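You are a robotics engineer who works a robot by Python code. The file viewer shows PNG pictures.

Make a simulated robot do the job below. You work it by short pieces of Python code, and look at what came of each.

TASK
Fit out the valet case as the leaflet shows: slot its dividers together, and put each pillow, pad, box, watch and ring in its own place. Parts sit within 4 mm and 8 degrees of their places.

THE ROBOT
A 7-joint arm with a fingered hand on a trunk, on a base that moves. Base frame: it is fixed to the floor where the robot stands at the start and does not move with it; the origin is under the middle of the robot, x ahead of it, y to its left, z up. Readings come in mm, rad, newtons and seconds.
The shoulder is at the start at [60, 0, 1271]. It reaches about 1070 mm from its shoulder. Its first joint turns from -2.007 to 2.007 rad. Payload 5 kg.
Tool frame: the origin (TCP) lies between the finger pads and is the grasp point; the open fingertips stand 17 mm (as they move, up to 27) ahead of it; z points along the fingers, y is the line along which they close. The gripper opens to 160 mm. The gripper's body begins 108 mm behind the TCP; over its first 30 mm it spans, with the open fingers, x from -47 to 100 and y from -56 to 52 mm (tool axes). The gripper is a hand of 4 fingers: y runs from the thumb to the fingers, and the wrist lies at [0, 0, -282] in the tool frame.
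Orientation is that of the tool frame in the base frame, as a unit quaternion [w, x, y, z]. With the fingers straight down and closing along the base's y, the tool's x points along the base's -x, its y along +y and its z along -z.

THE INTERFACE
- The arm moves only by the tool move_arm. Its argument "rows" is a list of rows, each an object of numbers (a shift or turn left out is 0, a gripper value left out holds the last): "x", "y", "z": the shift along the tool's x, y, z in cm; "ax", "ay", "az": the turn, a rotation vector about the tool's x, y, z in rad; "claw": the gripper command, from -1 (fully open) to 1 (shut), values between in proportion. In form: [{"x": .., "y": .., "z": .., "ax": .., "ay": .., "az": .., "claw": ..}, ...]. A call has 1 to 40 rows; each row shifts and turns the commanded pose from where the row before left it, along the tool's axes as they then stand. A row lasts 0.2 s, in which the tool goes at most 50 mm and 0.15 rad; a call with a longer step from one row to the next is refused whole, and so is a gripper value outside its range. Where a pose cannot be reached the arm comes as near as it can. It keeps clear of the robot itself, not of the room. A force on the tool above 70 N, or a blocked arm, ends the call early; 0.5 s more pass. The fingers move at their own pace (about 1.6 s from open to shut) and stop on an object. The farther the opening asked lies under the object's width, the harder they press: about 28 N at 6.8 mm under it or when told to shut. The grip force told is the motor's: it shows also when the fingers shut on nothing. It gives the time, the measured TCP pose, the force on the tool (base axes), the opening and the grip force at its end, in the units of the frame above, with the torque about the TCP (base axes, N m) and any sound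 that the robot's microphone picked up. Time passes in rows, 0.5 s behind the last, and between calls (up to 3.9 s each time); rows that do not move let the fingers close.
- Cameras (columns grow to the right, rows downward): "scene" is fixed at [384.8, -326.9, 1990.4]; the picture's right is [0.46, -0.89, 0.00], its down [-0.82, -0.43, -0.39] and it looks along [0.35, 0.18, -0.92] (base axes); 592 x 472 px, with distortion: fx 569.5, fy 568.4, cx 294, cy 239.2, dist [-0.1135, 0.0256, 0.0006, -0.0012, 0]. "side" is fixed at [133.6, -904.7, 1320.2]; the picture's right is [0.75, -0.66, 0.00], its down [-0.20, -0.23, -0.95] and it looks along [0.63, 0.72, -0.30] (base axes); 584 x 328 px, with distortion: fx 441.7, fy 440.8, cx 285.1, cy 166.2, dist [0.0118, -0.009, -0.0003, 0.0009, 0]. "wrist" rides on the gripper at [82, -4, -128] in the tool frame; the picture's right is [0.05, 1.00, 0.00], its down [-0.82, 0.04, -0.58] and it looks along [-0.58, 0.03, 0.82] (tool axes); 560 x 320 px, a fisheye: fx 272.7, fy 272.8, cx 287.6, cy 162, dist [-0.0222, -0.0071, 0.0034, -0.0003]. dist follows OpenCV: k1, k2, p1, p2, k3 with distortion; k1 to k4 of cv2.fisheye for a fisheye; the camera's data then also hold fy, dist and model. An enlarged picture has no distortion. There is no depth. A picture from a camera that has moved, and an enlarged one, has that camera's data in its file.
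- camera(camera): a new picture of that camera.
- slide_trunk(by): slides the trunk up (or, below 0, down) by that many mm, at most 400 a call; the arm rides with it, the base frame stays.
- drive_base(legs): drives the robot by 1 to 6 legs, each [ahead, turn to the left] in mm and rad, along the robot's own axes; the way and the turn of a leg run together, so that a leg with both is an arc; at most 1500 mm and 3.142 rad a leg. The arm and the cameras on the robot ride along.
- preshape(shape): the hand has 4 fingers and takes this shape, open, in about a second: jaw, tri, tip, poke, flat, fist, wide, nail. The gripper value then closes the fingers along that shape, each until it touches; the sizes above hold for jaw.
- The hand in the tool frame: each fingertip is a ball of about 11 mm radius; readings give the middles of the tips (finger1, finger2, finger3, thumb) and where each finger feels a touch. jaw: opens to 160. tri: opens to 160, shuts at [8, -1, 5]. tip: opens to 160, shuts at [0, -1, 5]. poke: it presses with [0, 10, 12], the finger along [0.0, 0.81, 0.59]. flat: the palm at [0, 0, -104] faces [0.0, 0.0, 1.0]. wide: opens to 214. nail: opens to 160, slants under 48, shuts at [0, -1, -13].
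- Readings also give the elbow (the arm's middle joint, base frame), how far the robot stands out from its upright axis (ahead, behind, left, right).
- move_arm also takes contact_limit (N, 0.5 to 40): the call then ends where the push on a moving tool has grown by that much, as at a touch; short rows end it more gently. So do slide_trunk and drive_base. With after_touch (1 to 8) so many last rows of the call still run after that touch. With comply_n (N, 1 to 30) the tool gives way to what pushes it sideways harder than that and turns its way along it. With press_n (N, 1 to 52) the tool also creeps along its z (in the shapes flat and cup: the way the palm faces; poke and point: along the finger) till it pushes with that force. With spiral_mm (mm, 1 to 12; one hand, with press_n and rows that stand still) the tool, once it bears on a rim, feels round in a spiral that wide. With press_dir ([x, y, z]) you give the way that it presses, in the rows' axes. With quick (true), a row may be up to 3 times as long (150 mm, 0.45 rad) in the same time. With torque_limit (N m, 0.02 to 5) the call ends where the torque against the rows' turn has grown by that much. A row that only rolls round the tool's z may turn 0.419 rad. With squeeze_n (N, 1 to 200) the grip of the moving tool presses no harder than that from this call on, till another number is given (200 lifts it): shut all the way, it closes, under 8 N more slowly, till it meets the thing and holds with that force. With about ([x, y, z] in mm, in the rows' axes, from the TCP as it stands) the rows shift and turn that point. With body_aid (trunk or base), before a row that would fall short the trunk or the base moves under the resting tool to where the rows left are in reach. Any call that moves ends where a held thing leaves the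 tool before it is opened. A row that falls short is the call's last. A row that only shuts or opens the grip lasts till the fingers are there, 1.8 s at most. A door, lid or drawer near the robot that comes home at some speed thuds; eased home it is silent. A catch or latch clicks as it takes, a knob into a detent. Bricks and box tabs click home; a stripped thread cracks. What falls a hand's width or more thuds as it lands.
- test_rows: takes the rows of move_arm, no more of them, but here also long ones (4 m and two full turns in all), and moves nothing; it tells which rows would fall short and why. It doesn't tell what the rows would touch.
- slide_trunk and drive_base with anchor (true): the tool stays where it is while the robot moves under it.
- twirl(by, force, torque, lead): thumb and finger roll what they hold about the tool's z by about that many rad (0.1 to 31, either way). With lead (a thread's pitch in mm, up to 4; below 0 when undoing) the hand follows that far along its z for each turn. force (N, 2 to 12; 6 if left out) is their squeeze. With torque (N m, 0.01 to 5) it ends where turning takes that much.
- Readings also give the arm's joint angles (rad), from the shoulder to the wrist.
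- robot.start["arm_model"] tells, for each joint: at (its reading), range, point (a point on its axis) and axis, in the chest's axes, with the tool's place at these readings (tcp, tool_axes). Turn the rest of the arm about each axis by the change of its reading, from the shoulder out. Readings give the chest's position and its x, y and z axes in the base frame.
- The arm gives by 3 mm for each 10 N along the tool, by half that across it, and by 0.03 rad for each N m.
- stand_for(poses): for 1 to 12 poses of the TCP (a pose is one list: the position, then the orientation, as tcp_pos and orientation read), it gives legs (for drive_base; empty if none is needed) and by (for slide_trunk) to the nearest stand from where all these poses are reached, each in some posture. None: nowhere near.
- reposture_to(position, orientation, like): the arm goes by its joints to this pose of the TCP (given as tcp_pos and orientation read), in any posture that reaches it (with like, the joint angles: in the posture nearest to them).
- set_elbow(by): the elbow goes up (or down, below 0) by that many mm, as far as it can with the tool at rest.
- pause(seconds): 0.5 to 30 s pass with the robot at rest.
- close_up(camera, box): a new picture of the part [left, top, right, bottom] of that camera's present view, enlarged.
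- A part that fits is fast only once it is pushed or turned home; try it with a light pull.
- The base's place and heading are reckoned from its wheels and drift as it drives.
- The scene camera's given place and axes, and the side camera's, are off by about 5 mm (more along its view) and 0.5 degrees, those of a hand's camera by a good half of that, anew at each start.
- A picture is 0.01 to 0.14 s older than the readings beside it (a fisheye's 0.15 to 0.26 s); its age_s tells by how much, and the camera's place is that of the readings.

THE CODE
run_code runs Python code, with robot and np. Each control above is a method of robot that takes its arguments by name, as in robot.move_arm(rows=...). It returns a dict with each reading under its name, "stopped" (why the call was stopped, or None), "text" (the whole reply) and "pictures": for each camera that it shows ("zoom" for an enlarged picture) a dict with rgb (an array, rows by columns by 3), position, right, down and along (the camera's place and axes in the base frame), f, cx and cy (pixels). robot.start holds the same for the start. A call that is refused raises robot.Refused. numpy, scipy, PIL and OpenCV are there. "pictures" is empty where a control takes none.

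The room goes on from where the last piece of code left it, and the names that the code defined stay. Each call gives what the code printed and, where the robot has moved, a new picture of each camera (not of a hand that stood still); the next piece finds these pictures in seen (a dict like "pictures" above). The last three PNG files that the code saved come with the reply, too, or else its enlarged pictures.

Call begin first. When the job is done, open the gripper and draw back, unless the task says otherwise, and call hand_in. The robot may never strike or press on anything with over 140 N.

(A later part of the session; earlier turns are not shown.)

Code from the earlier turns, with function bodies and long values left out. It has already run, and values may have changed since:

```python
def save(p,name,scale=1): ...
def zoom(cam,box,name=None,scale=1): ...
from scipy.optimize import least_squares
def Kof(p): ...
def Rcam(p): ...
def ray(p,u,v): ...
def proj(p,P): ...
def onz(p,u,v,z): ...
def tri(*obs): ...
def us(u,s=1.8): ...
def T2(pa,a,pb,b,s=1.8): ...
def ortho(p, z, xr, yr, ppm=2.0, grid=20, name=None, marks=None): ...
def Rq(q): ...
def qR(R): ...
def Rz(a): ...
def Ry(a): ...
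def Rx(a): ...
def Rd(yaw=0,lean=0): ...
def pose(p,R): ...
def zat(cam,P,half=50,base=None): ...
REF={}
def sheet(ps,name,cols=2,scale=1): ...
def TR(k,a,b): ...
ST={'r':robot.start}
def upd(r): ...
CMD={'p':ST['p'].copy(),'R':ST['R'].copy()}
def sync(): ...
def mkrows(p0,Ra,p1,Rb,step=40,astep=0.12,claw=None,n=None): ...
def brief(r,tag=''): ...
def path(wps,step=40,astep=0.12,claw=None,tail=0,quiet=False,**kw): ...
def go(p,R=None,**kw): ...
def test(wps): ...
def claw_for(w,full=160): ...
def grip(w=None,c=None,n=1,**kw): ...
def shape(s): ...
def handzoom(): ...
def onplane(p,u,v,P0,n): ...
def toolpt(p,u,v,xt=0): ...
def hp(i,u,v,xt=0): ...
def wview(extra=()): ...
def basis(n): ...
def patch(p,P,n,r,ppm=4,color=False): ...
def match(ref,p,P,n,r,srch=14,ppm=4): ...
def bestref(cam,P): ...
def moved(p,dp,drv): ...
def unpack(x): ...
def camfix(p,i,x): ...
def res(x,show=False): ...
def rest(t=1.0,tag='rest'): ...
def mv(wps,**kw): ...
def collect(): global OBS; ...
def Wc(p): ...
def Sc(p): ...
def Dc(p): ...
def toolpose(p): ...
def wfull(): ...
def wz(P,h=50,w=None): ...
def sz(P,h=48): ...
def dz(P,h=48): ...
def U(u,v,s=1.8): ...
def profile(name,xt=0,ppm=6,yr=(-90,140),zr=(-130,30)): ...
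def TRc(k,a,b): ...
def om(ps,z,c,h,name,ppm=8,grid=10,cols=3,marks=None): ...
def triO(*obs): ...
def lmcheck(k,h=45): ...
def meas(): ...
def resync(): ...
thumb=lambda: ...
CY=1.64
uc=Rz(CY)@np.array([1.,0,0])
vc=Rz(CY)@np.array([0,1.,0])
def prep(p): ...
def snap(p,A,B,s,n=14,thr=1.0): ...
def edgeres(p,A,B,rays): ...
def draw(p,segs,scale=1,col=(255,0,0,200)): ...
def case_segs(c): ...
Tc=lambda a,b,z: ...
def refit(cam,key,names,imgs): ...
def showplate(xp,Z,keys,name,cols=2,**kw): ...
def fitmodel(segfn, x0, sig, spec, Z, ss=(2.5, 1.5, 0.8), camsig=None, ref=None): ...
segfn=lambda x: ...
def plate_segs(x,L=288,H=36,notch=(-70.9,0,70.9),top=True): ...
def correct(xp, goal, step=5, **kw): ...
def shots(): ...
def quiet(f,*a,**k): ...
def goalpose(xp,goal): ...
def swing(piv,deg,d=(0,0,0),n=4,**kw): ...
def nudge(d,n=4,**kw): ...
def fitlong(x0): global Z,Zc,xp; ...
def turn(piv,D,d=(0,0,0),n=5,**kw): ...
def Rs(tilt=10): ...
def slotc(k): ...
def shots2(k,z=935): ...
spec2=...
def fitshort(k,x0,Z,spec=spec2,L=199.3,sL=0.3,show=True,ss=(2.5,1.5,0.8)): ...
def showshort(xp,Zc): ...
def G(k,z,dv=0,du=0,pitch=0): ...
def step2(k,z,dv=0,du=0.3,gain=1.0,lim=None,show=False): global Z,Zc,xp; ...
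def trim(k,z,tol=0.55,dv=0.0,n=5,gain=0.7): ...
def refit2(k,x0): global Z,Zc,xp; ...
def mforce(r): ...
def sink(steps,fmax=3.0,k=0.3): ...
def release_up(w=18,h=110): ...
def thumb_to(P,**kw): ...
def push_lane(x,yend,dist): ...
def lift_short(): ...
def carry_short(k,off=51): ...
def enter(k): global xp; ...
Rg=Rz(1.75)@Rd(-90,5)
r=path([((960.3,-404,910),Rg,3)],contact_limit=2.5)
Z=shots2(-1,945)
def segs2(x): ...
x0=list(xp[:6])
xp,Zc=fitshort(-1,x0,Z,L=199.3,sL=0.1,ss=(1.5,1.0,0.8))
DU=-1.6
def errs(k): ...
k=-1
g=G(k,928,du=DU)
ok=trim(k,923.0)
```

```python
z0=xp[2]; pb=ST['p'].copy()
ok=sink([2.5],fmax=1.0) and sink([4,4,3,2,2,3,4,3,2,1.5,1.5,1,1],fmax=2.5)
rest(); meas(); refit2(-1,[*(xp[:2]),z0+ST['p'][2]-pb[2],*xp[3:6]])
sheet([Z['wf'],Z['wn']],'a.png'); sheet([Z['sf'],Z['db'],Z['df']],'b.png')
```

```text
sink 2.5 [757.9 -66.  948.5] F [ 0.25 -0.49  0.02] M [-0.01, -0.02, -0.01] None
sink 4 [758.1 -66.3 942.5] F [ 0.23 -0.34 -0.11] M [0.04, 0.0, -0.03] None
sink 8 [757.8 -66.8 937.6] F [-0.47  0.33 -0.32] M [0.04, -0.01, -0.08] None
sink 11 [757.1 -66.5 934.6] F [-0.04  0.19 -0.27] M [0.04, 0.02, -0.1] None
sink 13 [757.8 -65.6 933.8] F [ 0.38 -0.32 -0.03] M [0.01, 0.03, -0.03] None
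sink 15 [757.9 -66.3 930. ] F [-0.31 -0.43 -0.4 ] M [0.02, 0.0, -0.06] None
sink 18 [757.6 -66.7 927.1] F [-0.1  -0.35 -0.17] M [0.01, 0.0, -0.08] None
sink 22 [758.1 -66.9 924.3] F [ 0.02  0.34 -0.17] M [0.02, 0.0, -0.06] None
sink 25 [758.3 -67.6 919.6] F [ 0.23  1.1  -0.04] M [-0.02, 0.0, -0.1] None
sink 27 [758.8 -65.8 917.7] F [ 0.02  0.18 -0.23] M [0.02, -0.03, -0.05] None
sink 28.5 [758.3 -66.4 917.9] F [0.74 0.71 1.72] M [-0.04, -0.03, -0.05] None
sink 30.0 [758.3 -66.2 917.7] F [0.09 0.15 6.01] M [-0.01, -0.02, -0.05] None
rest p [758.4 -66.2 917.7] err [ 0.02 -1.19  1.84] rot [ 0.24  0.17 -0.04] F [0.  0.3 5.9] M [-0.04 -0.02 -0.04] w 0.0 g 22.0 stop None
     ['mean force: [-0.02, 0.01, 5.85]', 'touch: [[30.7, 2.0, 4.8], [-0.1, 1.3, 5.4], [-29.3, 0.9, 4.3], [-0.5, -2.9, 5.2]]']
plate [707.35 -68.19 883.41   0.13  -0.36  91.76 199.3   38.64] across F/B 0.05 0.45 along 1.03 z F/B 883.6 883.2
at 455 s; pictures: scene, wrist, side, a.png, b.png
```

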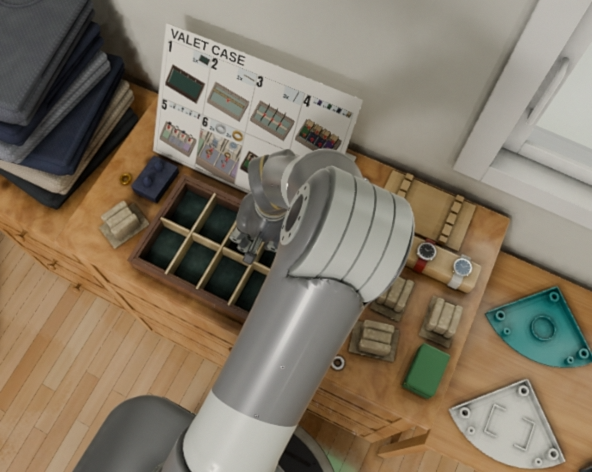

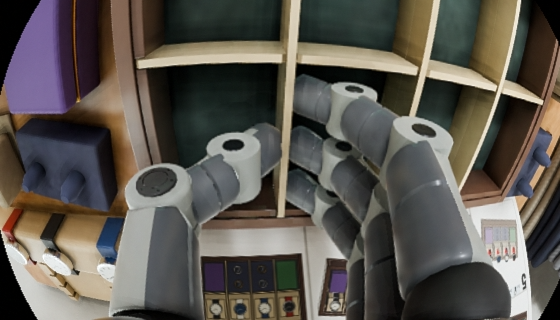

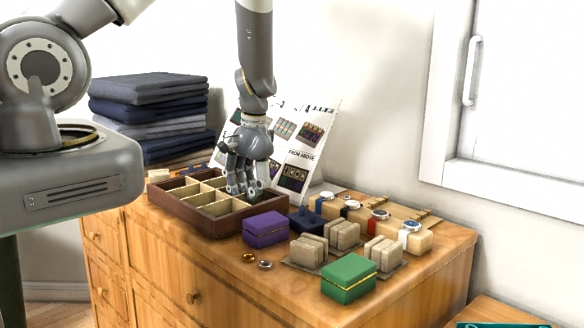

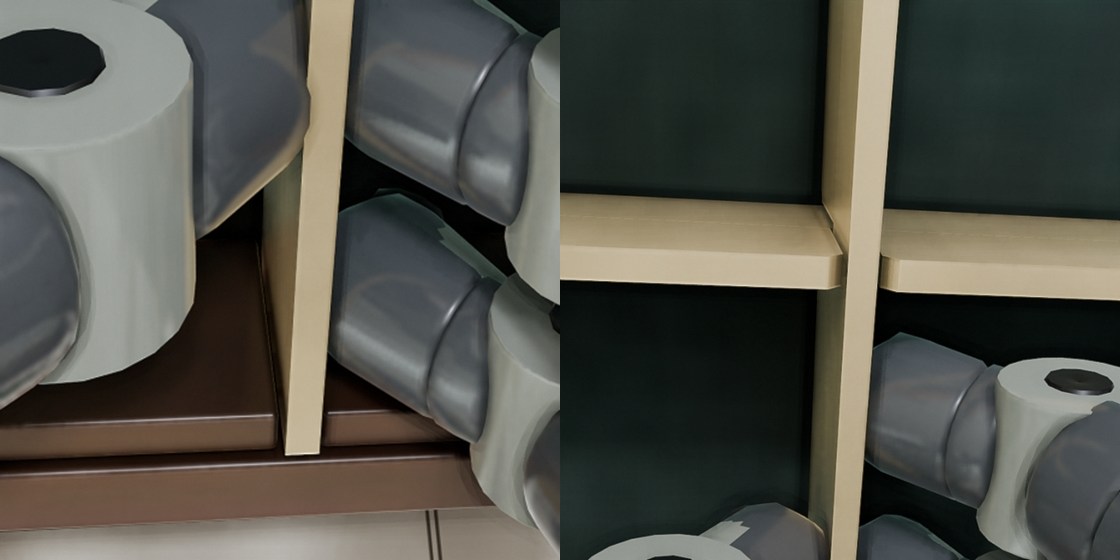

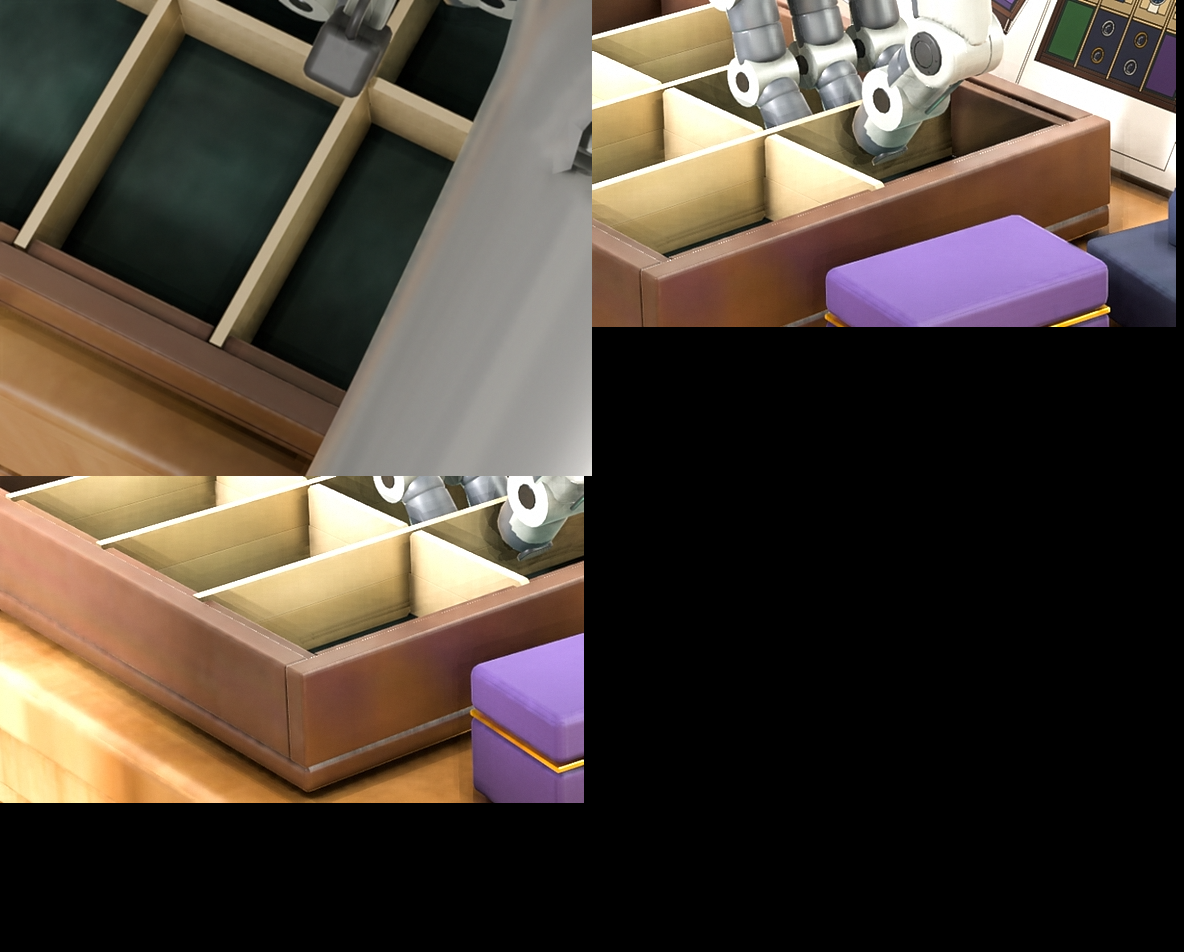

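```python
release_up(); resync()
OB={'pad1':(791.7,-242.6,900),'pil1':(788,-347,900),'pil2':(787,-457,900),'pil3':(688,-352,900),'purple':(682,-220,900),'green':(672,-464,900),'pad2':(783.4,222.6,900),'pil4':(657,225,900)}
SV={k:[] for k in OB}
def survey(keys):
    meas(); w=Wc(ST['w'])
    for k in keys:
        P=np.array(OB[k],float); dist=np.linalg.norm(P-w['position'])
        SV[k].append(wz(P,min(150,max(45,75*272/dist))))
mv([((730,-200,1040),Rd(0)),((740,-270,1020),Rd(0))],claw=-1); survey(['pad1','purple','pil1','pil3'])
mv([((740,-410,1020),Rd(0))]); survey(['pil1','pil2','pil3','green'])
mv([((730,-420,1020),Rd(-90))]); survey(['pil1','pil2','pil3','green'])
mv([((730,-240,1020),Rd(-90))]); survey(['pad1','purple','pil1','pil3'])
sheet([SV['pil1'][0],SV['pil1'][1],SV['pil1'][2],SV['pil1'][3]],'a.png')
sheet([SV['green'][0],SV['green'][1],SV['purple'][0],SV['purple'][1]],'b.png')
```

```text
nudge p [757.9 -68.2 916.7] err [-0.48 -3.19 -0.36] rot [ 0.23  0.29 -0.03] F [-1.8  0.4  0.7] M [ 0.   -0.07  0.  ] w 0.0 g 21.9 stop None
     ['touch: [[30.6, 2.2, 5.1], [-0.3, 0.9, 4.5], [-29.7, 0.9, 6.0], [0.3, -2.8, 5.1]]', "joints allow a turn about the tool's z of: [5.76, -2.269]"]
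grip p [758.5 -66.7 916.5] err [ 0.12 -1.69 -0.56] rot [ 0.12  0.29 -0.03] F [-0.8  0.1 -0.4] M [-0.01 -0.01 -0.02] w 17.5 g 0.0 stop None
     ['mean force: [-0.08, 0.11, 0.57]', "joints allow a turn about the tool's z of: [5.76, -2.269]"]
at p [ 757.   -67.8 1027.2] err [-1.38 -2.79  0.14] rot [ 0.12  0.4  -0.03] F [ 0.9 -0.1 -0.2] M [ 0.01 -0.02  0.  ] w 17.5 g 0.1 stop None
     ['mean force: [-0.18, 0.12, -0.05]']
resync [ 756.86  -67.65 1027.22] e [-1.53 -2.65  0.17] [ 0.08  0.39 -0.08]
at p [ 740.4 -266.3 1018.6] err [ 0.4  3.7 -1.4] rot [ 0.11 -0.46 -0.11] F [ 0.3  0.  -0.2] M [ 0.05 -0.01 -0.05] w 159.6 g 0.0 stop None
     ['mean force: [-0.1, 0.22, 0.27]']
at p [ 738.3 -408.2 1021.1] err [-1.7  1.8  1.1] rot [-0.11 -0.34 -0.11] F [-0.4 -0.5  0.4] M [0.03 0.   0.06] w 159.6 g 0.0 stop None
     ['mean force: [-0.05, 0.14, 0.16]']
at p [ 731.9 -419.8 1018.9] err [ 1.9  0.2 -1.1] rot [-0.08 -0.41 -0.  ] F [-1.   0.1 -0.6] M [-0.02  0.02 -0.02] w 159.6 g 0.1 stop None
     ['mean force: [-0.1, 0.2, 0.29]']
at p [ 730.7 -238.7 1017.8] err [ 0.7  1.3 -2.2] rot [-0.08 -0.24  0.16] F [-0.1  0.3 -0.5] M [ 0.04  0.   -0.01] w 159.6 g 0.0 stop None
     ['mean force: [0.14, 0.43, 0.08]']
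at 472 s; pictures: scene, wrist, side, a.png, b.png
```

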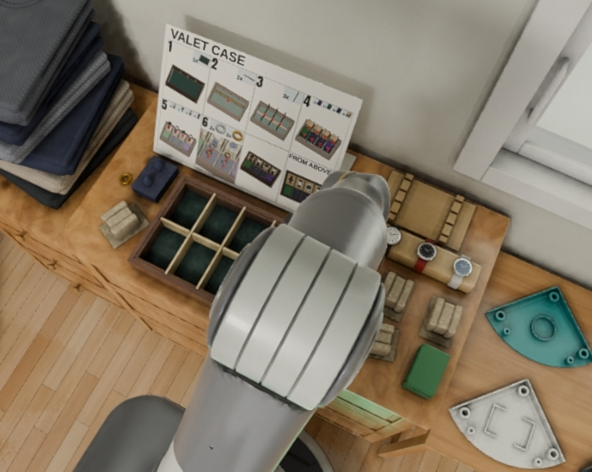

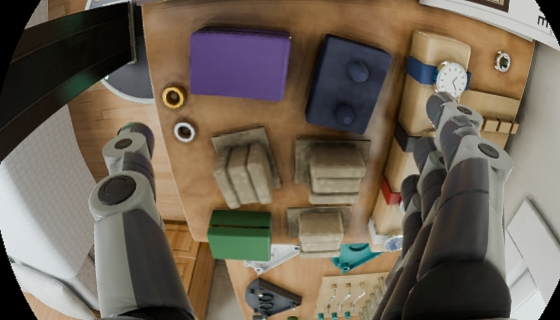

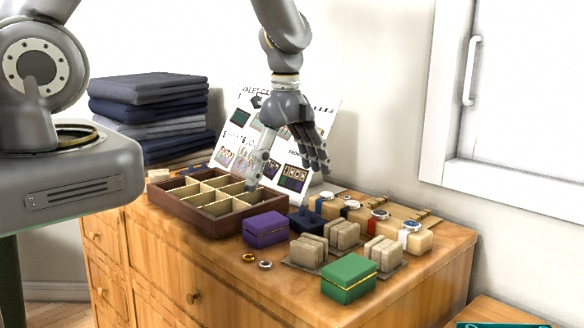

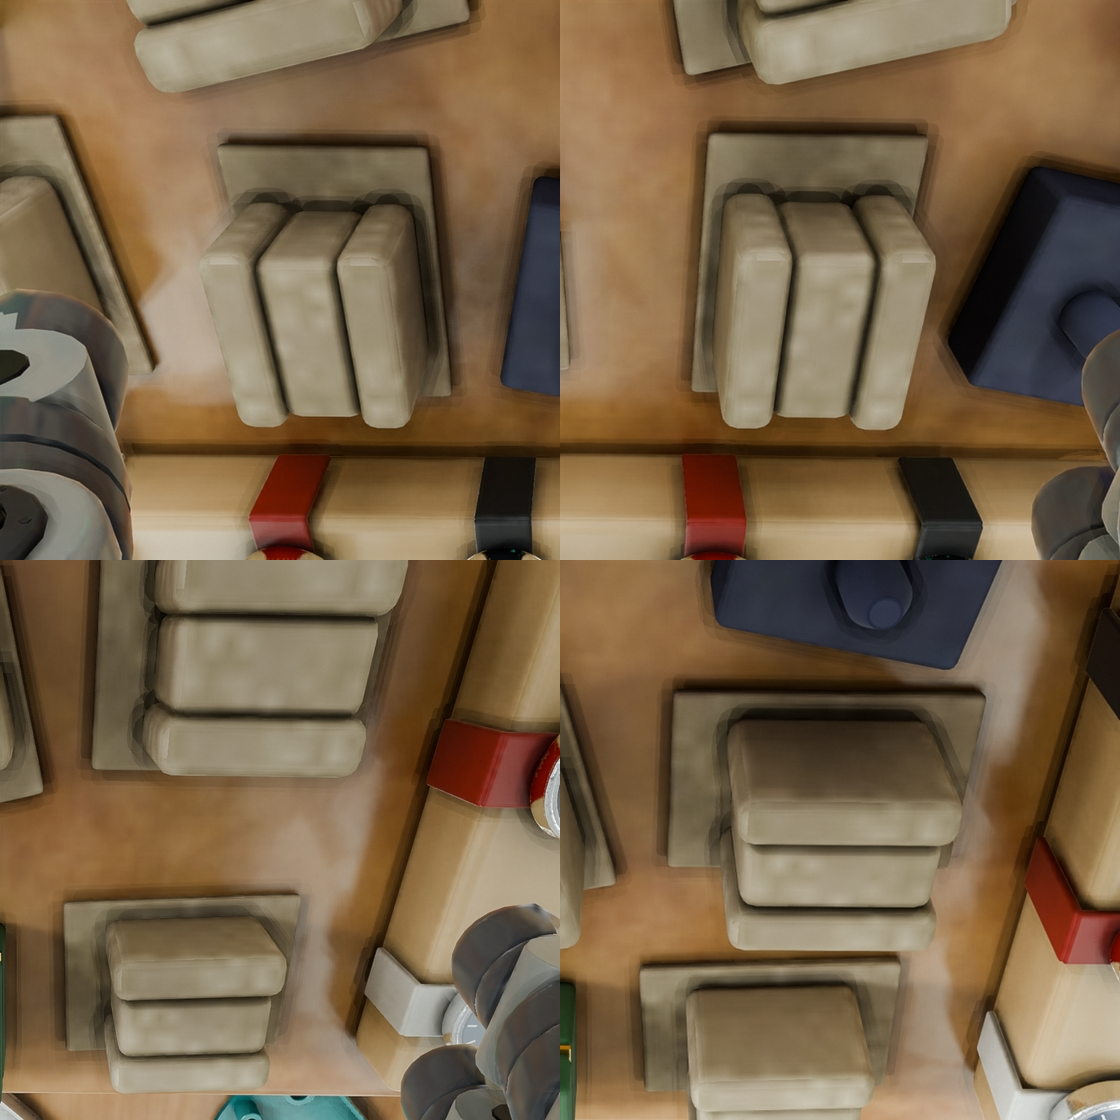

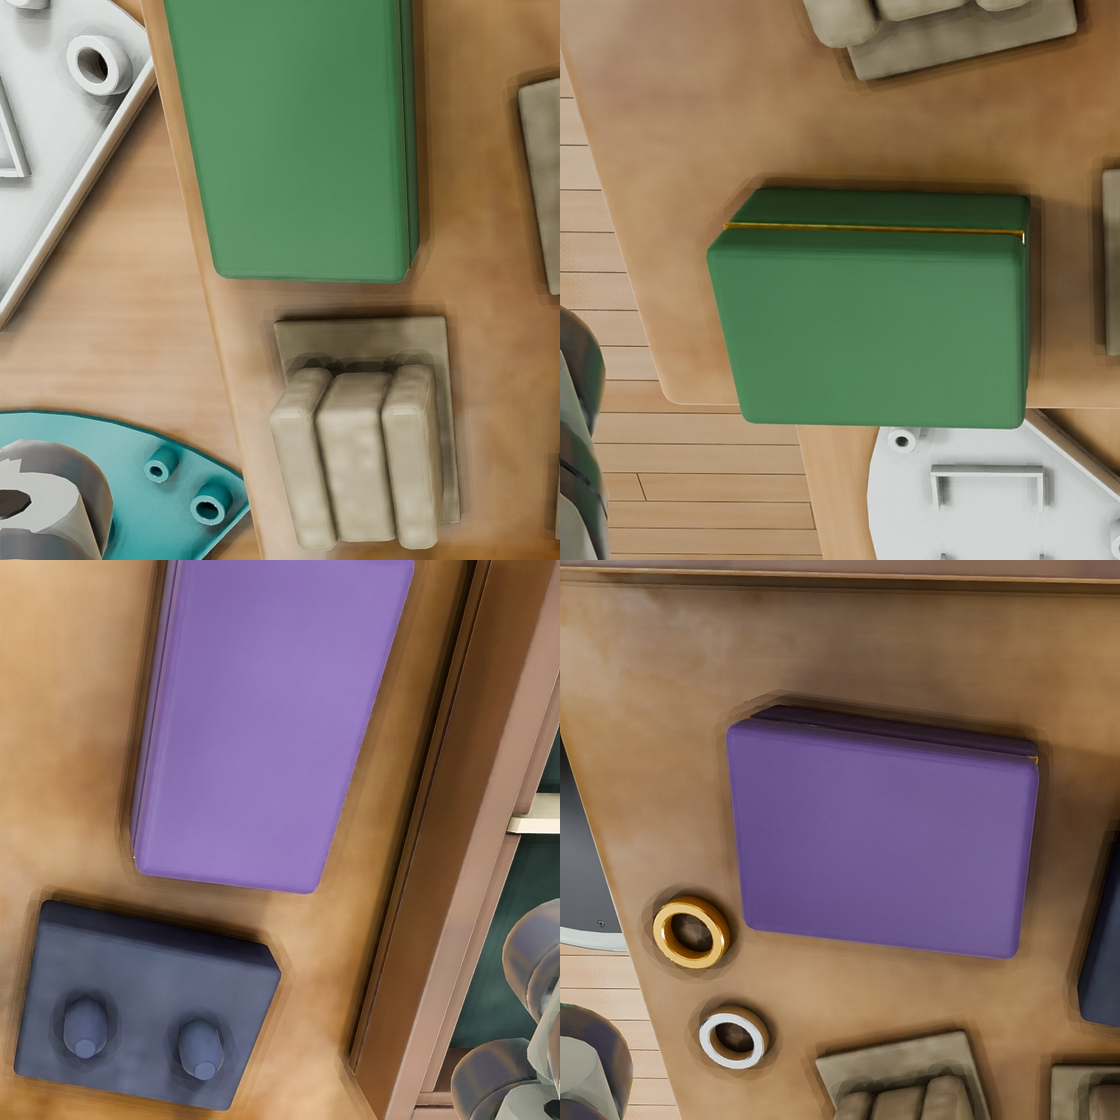

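```python
def box_sil(c,R,h,r,o,skip_bottom=False):
    # silhouette segments of a rounded box (centre c, axes R, half sizes h, radius r) seen from o
    hi=np.array(h,float)-r; ol=R.T@(o-c); out={}
    for ax in range(3):
        a,b=[i for i in range(3) if i!=ax]
        for sa in(-1,1):
            for sb in(-1,1):
                fa=sa*ol[a]>h[a]; fb=sb*ol[b]>h[b]
                if fa==fb: continue
                if skip_bottom and ((a==2 and sa<0) or (b==2 and sb<0)): continue
                m=np.zeros(3); m[a]=sa*hi[a]; m[b]=sb*hi[b]; e=np.zeros(3); e[ax]=1
                n=np.cross(e,ol-m); n/=np.linalg.norm(n)
                if n[a]*sa+n[b]*sb<0: n=-n
                L=max(hi[ax]-1.5,0.2)
                out[(ax,sa,sb)]=(c+R@(m+n*r-e*L),c+R@(m+n*r+e*L))
    return out
def hit(o,P,c,R,h,eps=0.8):
    ol=R.T@(o-c); d=R.T@(P-o); h=np.array(h)+0.0
    with np.errstate(divide='ignore',invalid='ignore'):
        t1=(-h-ol)/d; t2=(h-ol)/d
    tn=np.minimum(t1,t2).max(); tf=np.maximum(t1,t2).min()
    return tn<tf and tn<1-eps/np.linalg.norm(d) and tf>0
def poseR(x): return Rz(x[5])@Ry(x[4])@Rx(x[3])
def parts(kind,x,D):
    R=poseR(x); o=np.array(x[:3]); B=lambda c,h,r:(o+R@np.array(c,float),R,np.array(h,float),r)
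    if kind in('box','pad'): return [B((0,0,D[2]/2),(D[0]/2,D[1]/2,D[2]/2),D[3])]
    if kind=='pil':   # base L,W,T ; cushion L, outer W, top, r, thickness
        return [B((0,0,D[2]/2),(D[0]/2,D[1]/2,D[2]/2),0.6)]+[B((0,s*(D[4]/2-D[7]/2),(D[5]+D[2])/2),(D[3]/2,D[7]/2,(D[5]-D[2])/2),D[6]) for s in(-1,1)]
def msegs(kind,x,D,o,fixed=None,bottom=False):
    P=parts(kind,x,D); S={}
    for i,(c,R,h,r) in enumerate(P):
        for k,(A,B) in box_sil(c,R,h,r,o,skip_bottom=(not bottom) or i>0).items():
            if kind=='pil' and i>0:
                s=(-1,1)[i-1]
                if k[0]==0 and k[1]!=s: continue     # inner long edges
                if k[0]==2 and k[2]!=s: continue
            S[(i,)+k]=(A,B)
    if kind=='pil':   # top edges of the base, all four
        c,R,h,r=P[0]
        S={k:v for k,v in S.items() if k[0]>0}
        for s in(-1,1):
            S[(0,'a',s)]=(c+R@np.array([-h[0]+2,s*h[1],h[2]-0.3]),c+R@np.array([h[0]-2,s*h[1],h[2]-0.3]))
            S[(0,'b',s)]=(c+R@np.array([s*h[0],-h[1]+2,h[2]-0.3]),c+R@np.array([s*h[0],h[1]-2,h[2]-0.3]))
    return S,P
def fit2(kind,x0,sx,D0_,sD,imgs,ss=(4,2.5,1.2),name=None,bottom=False,occ=(),camsig=0.5,verbose=True,scale=1,cols=None):
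    x0=np.array(x0,float);D0_=np.array(D0_,float); n=len(D0_); ni=len(imgs)
    x=np.concatenate([x0,D0_,np.zeros(3*ni)]); prior=x.copy(); sig=np.concatenate([sx,sD,np.full(3*ni,camsig)]); ed=[]
    for p in imgs: prep(p)
    cam=lambda j,x: dict(imgs[j],position=imgs[j]['position']+x[6+n+3*j:9+n+3*j])
    def rs(x):
        out=[]; cache={}
        for j,k,A0,B0,t0,t1,ra in ed:
            p=cam(j,x)
            if j not in cache: cache[j]=msegs(kind,x[:6],x[6:6+n],p['position'],bottom=bottom)[0]
            A,B=cache[j].get(k,(A0,B0)); out.append(edgeres(p,A,B,ra)/0.4)
        return np.concatenate(out+[(x-prior)/sig])
    for s in ss:
        ed.clear()
        for j in range(ni):
            p=cam(j,x); S,P=msegs(kind,x[:6],x[6:6+n],p['position'],bottom=bottom)
            oc=list(occ)
            if kind=='pil': 
                D=x[6:6+n]; oc=oc+[(np.array(x[:3])+poseR(x)@np.array([0,0,D[5]/2+1]),poseR(x),np.array([D[3]/2+1,D[4]/2+1,D[5]/2]),0)]
            for k,(A,B) in S.items():
                m=max(1,int(np.linalg.norm(B-A)/9)); ra=[]
                for t in range(m):
                    a,b=A+(B-A)*t/m,A+(B-A)*(t+1)/m
                    o2=oc if (kind!='pil' or k[0]==0) else list(occ)+[(c,R,h-1.5,0) for i,(c,R,h,r) in enumerate(P) if i not in(0,k[0])]
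                    if any(hit(p['position'],q,c,R,h) for c,R,h,_ in o2 for q in (a,b)): continue
                    r_=snap(p,a,b,s,n=2,thr=1.5)
                    if len(r_): ra.append(r_)
                if ra: ed.append((j,k,A,B,0,1,np.concatenate(ra)))
        x=least_squares(rs,x,loss='cauchy',f_scale=1.5,max_nfev=15).x
    r=rs(x)[:-len(x)]*0.4
    if verbose: print(kind,'pose',x[:6],'dims',x[6:6+n],'n',len(r),'inl',round(float((abs(r)<0.6).mean()),2))
    if name: sheet([draw(cam(j,x),list(msegs(kind,x[:6],x[6:6+n],imgs[j]['position'],bottom=bottom)[0].values())) for j in range(ni)],name,cols or min(ni,3),scale)
    return x[:6],x[6:6+n]
ZT=874.0
flat=np.array([3,3,0.01,0.01,0.01,3])
def imgs0(k): return SV[k]+[Sc(REF[k]['scene']),Dc(REF[k]['side'])]
xg,Dg=fit2('box',[673,-464,ZT,0,0,1],flat,[88,62,50,3],[3,3,3,1],imgs0('green'),name='a.png',cols=2)
xv,Dv=fit2('box',[682,-221,ZT,0,0,-3],flat,[88,62,50,3],[3,3,3,1],imgs0('purple'),name='b.png',cols=2)
x1,D1=fit2('pil',[789,-346,ZT,0,0,1],flat,[89,64,3,56,54,50,4,16],[2,2,0.5,3,3,3,1,1],imgs0('pil1'),name='c.png',scale=0.75)
```

```text
box pose [ 675.45 -465.42  874.      0.      0.      0.76] dims [85.81 57.56 46.2   2.57] n 155 inl 0.98
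box pose [ 685.89 -220.    874.      0.      0.     -4.59] dims [89.44 59.01 49.49  7.55] n 137 inl 0.91
pil pose [ 790.98 -346.84  874.      0.     -0.      1.79] dims [90.61 64.53  1.41 58.29 53.35 48.14  3.79 16.  ] n 352 inl 0.97
at 472 s; pictures: a.png, b.png, c.png
```

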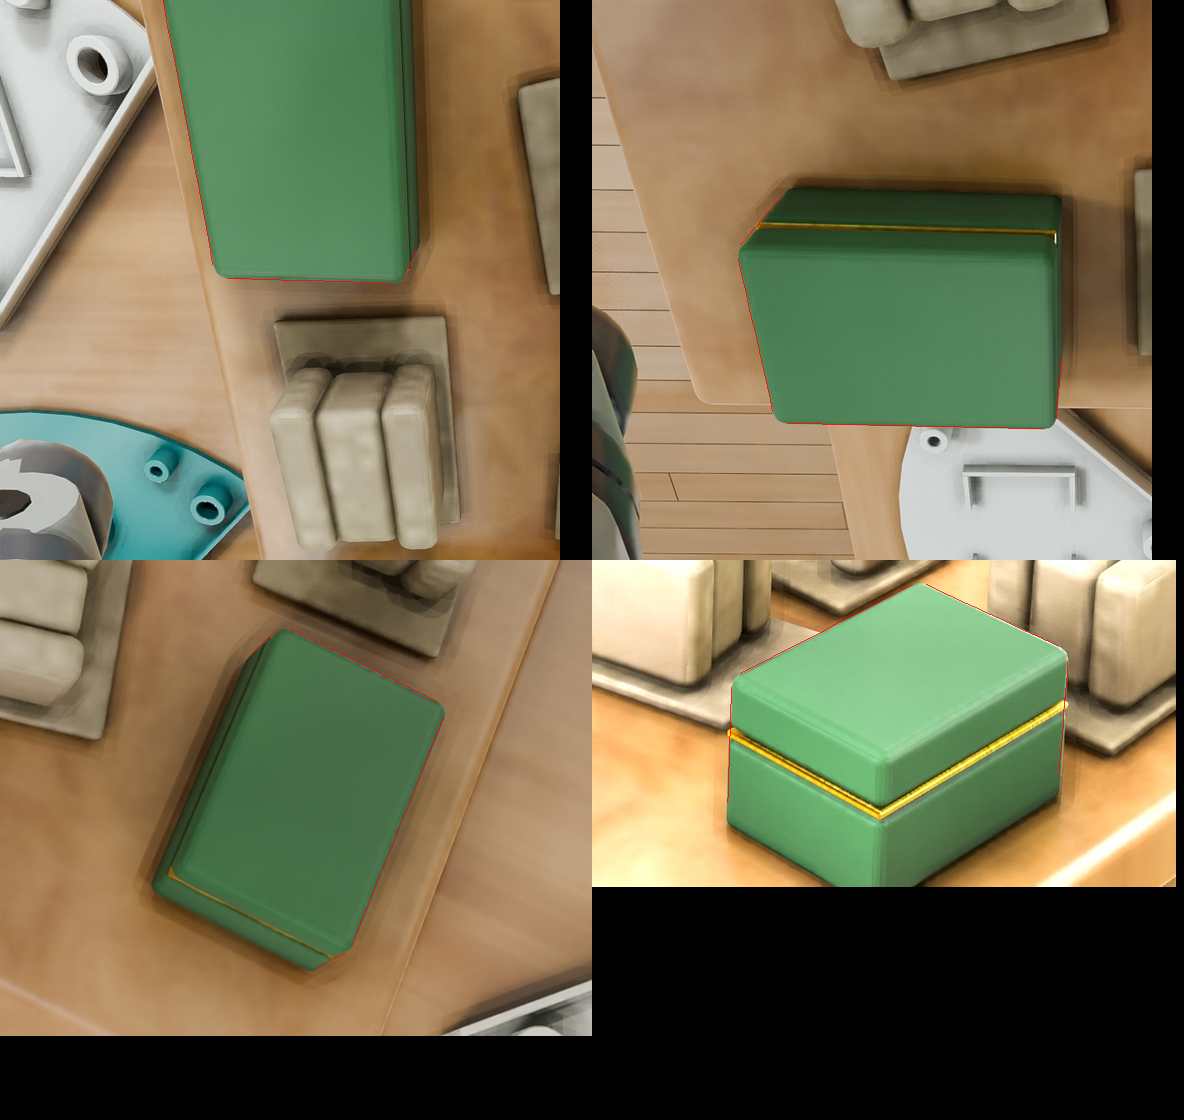

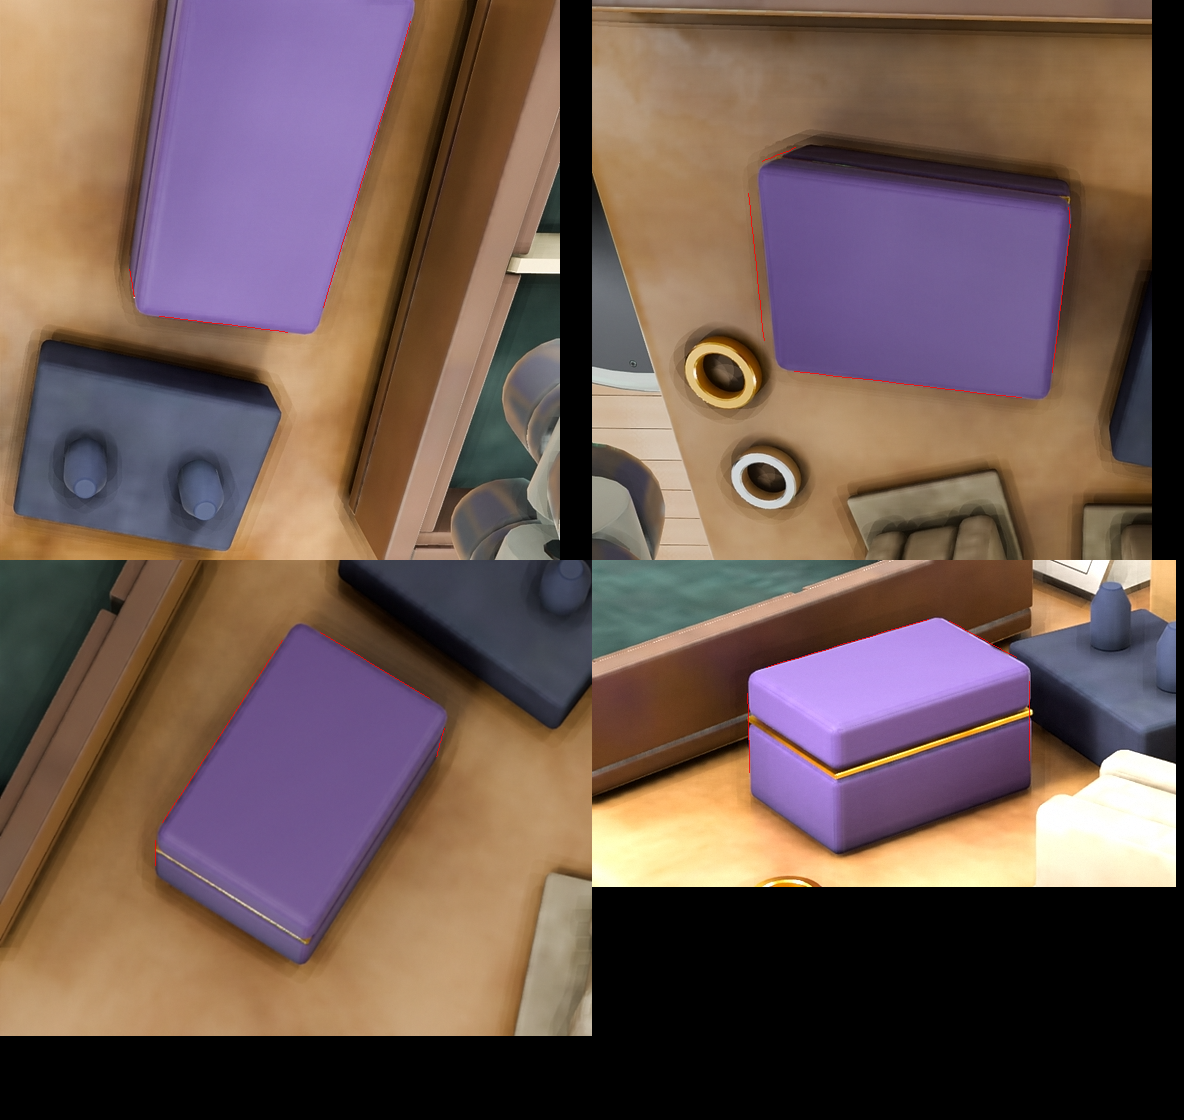

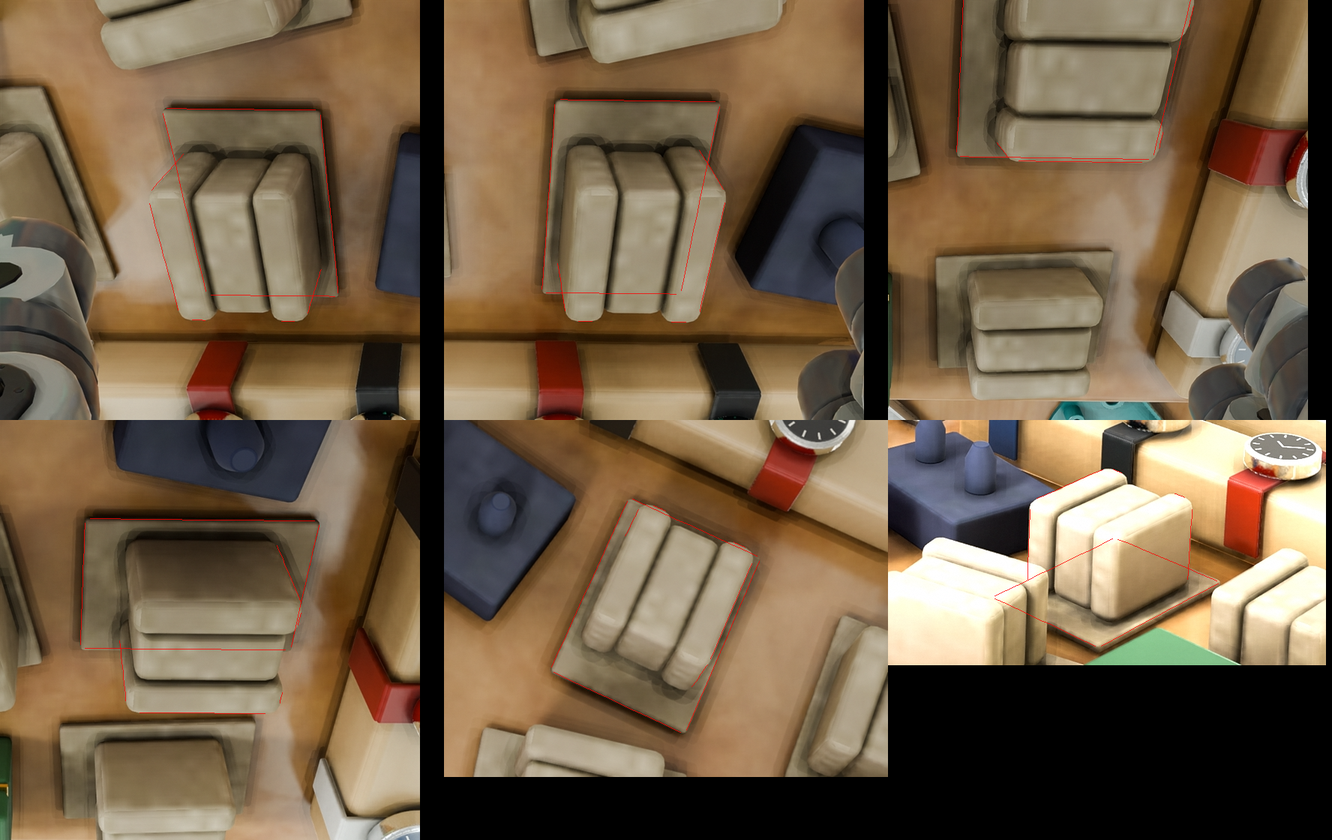

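```python
ZT=872.6
DP=np.array([90.6,64.5,2.8,58.3,53.4,49.5,3.8,16]); sDP=np.array([.2,.2,.2,.2,.2,.3,.1,.1])
DB=np.array([85.8,57.6,47.6,2.6]); sDB=np.array([.2,.2,.3,.1])
PO={}
PO['pil1'],_=fit2('pil',[791,-346.8,ZT,0,0,1.8],flat,DP,sDP,imgs0('pil1'),ss=(2,1.2))
PO['pil2'],_=fit2('pil',[788,-457,ZT,0,0,3],flat,DP,sDP,imgs0('pil2'),name='a.png',cols=2)
PO['pil3'],_=fit2('pil',[689,-352,ZT,0,0,104],flat,DP,sDP,imgs0('pil3'),name='b.png',scale=0.75,ss=(6,4,2,1.2))
PO['green'],_=fit2('box',[675.4,-465.4,ZT,0,0,0.8],flat,DB,sDB,imgs0('green'),ss=(2,1.2))
PO['purple'],_=fit2('box',[687,-220,ZT,0,0,-4.5],flat,DB,sDB,imgs0('purple'),ss=(3,2,1.2))
PO['pad1'],DD=fit2('pad',[791.7,-242.6,ZT,0,0,80.5],flat,[90.6,64.5,28,2.5],[2,2,2,0.5],imgs0('pad1'),name='c.png',cols=2)
```

```text
pil pose [ 791.02 -346.84  872.6     0.     -0.      1.78] dims [90.62 64.53  2.76 58.29 53.38 49.49  3.8  16.  ] n 351 inl 0.98
pil pose [ 787.58 -455.96  872.6    -0.     -0.      4.41] dims [90.43 64.64  2.73 58.31 53.37 49.48  3.81 16.  ] n 229 inl 0.91
pil pose [ 688.3  -352.69  872.6    -0.     -0.    104.53] dims [90.5  64.89  2.64 58.04 53.35 49.8   3.87 16.  ] n 364 inl 0.98
box pose [ 675.49 -465.43  872.6     0.      0.      0.79] dims [85.8  57.56 47.59  2.6 ] n 155 inl 0.97
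box pose [ 687.3  -219.57  872.6    -0.      0.     -4.55] dims [85.88 57.67 47.91  2.59] n 169 inl 0.98
pad pose [ 790.98 -243.21  872.6    -0.      0.     80.49] dims [90.52 64.54 27.72  2.6 ] n 142 inl 0.97
at 472 s; pictures: a.png, b.png, c.png
```

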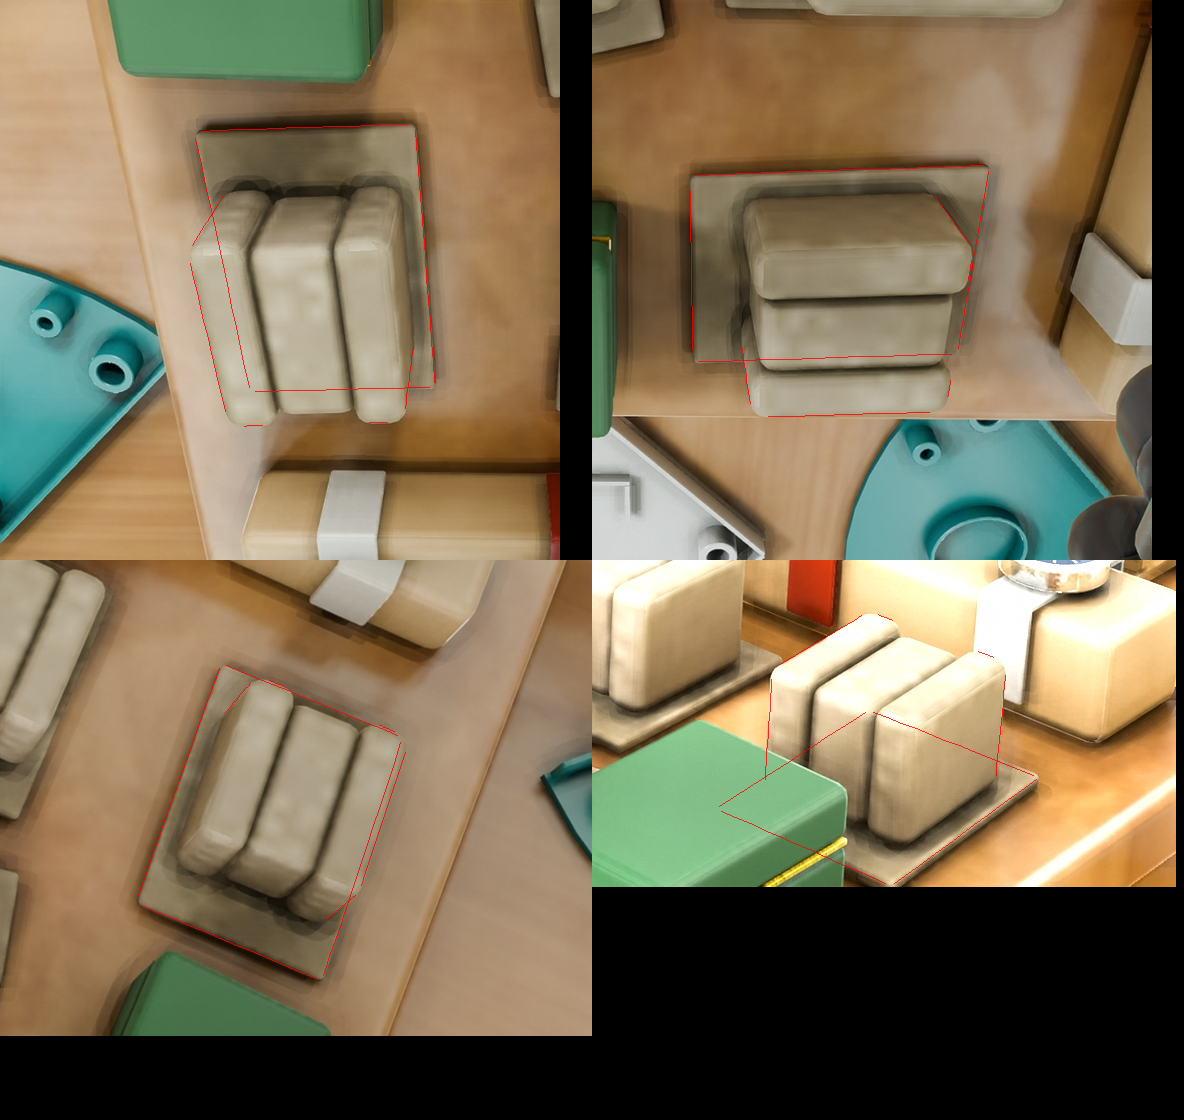

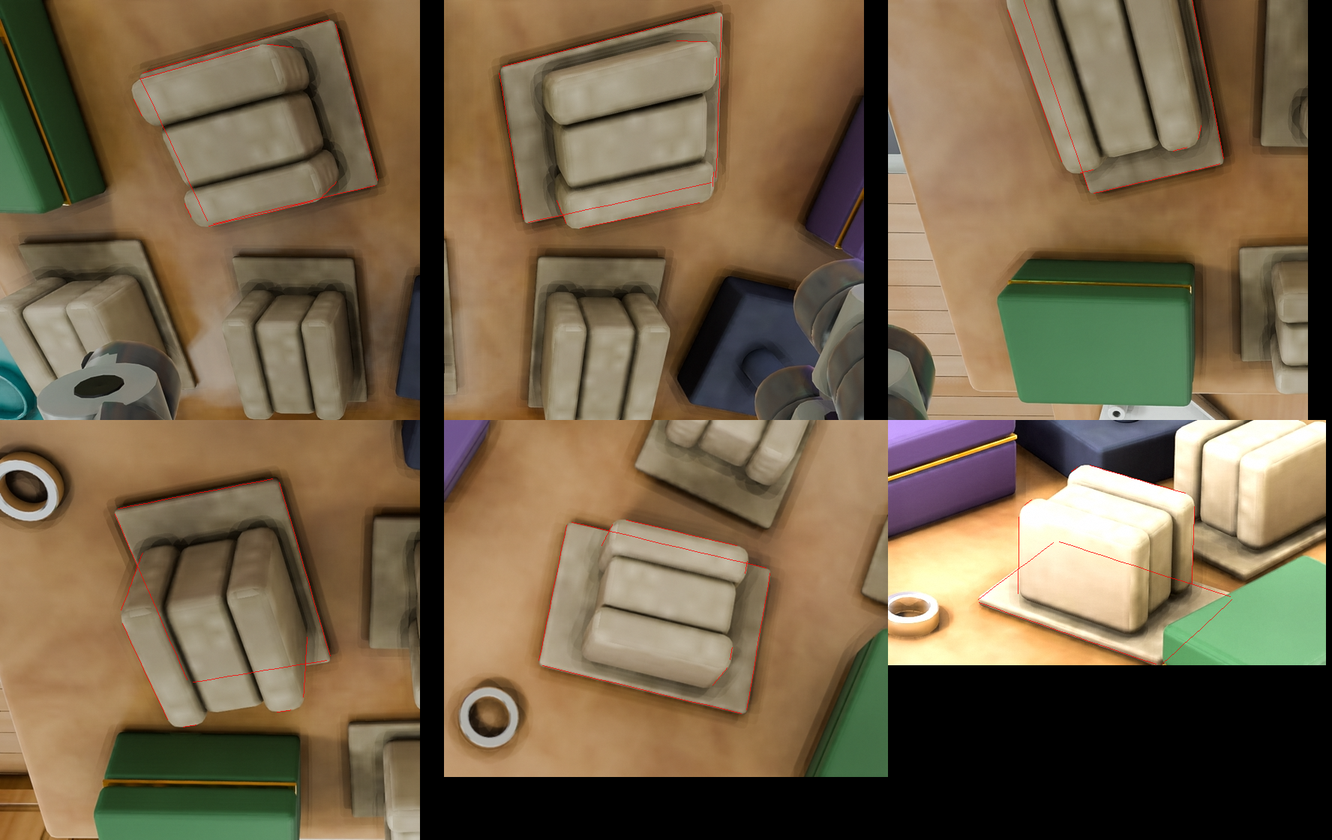

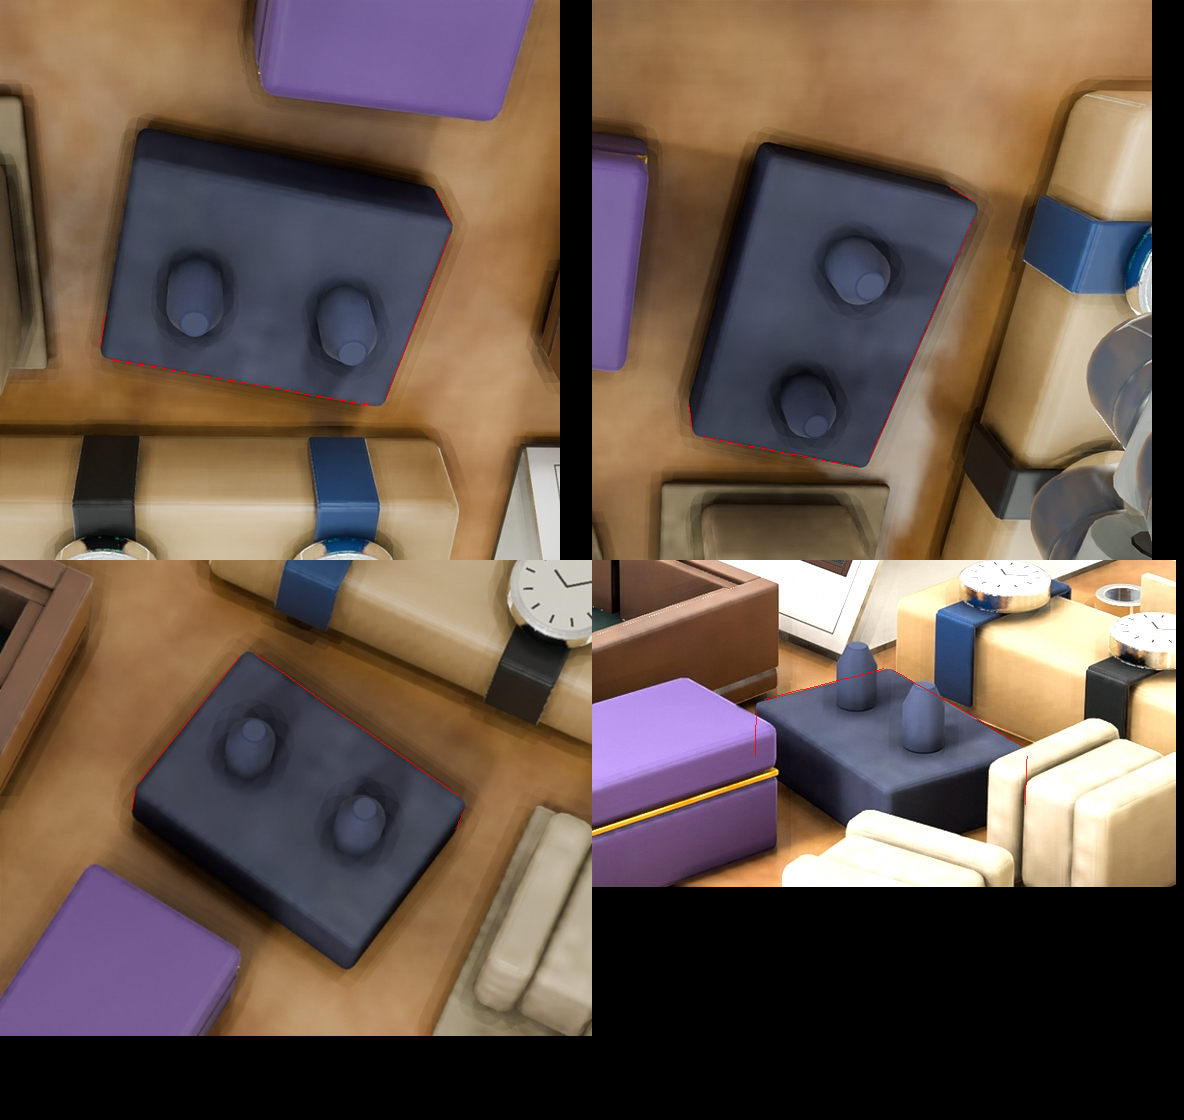

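```python
def approach(P,R,w,hi=70,lim=3,mid=24):
    P=np.array(P,float)
    mv([(P+np.array([0,0,hi]),R)],claw=claw_for(w)); resync()
    mv([(P+np.array([0,0,mid]),R,10)]); resync()
    r=path([(P,R,4)],contact_limit=lim,quiet=True); rest(); resync(); return r
x=PO['pil1']; Rg=Rz(x[5])@Rd(-90,1.5)
r=approach((x[0]+0.5,x[1],919),Rg,70)
print(ST['r']['fingertips'])
sheet([wz((x[0],x[1],915),130),dz((x[0],x[1],915),50)],'a.png')
```

```text
at p [ 794.8 -344.9  987.6] err [ 3.28  1.94 -1.4 ] rot [-0.02 -0.12 -0.16] F [-0.4 -0.3  0.1] M [-0.02 -0.04  0.01] w 67.3 g 0.1 stop None
     ['mean force: [0.0, 0.03, 0.17]']
resync [ 795.07 -345.51  987.1 ] e [ 3.55  1.33 -1.9 ] [-0.03 -0.18 -0.24]
at p [ 790.8 -347.8  944.2] err [-0.72 -0.96  1.2 ] rot [-0.03 -0.12  0.32] F [ 0.2  0.7 -0.5] M [ 0.02 -0.03 -0.04] w 70.0 g 0.0 stop None
     ['mean force: [-0.03, 0.11, 0.06]']
resync [ 790.2  -348.09  944.73] e [-1.31 -1.25  1.73] [-0.02 -0.11  0.35]
rest p [ 792.2 -347.3  919.3] err [ 0.68 -0.46  0.3 ] rot [-0.02 -0.12 -0.16] F [ 0.2 -1.  -0.6] M [-0.01  0.    0.01] w 70.0 g 0.1 stop None
     ['mean force: [-0.16, -0.18, 0.03]']
resync [ 791.29 -347.94  919.5 ] e [-0.22 -1.1   0.5 ] [ 0.01 -0.11 -0.25]
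[[29.2, 44.9, 6.4], [0.3, 44.7, 5.6], [-30.4, 45.3, 6.1], [-0.3, -48.6, 4.3]]
at 479 s; pictures: scene, wrist, side, a.png
```

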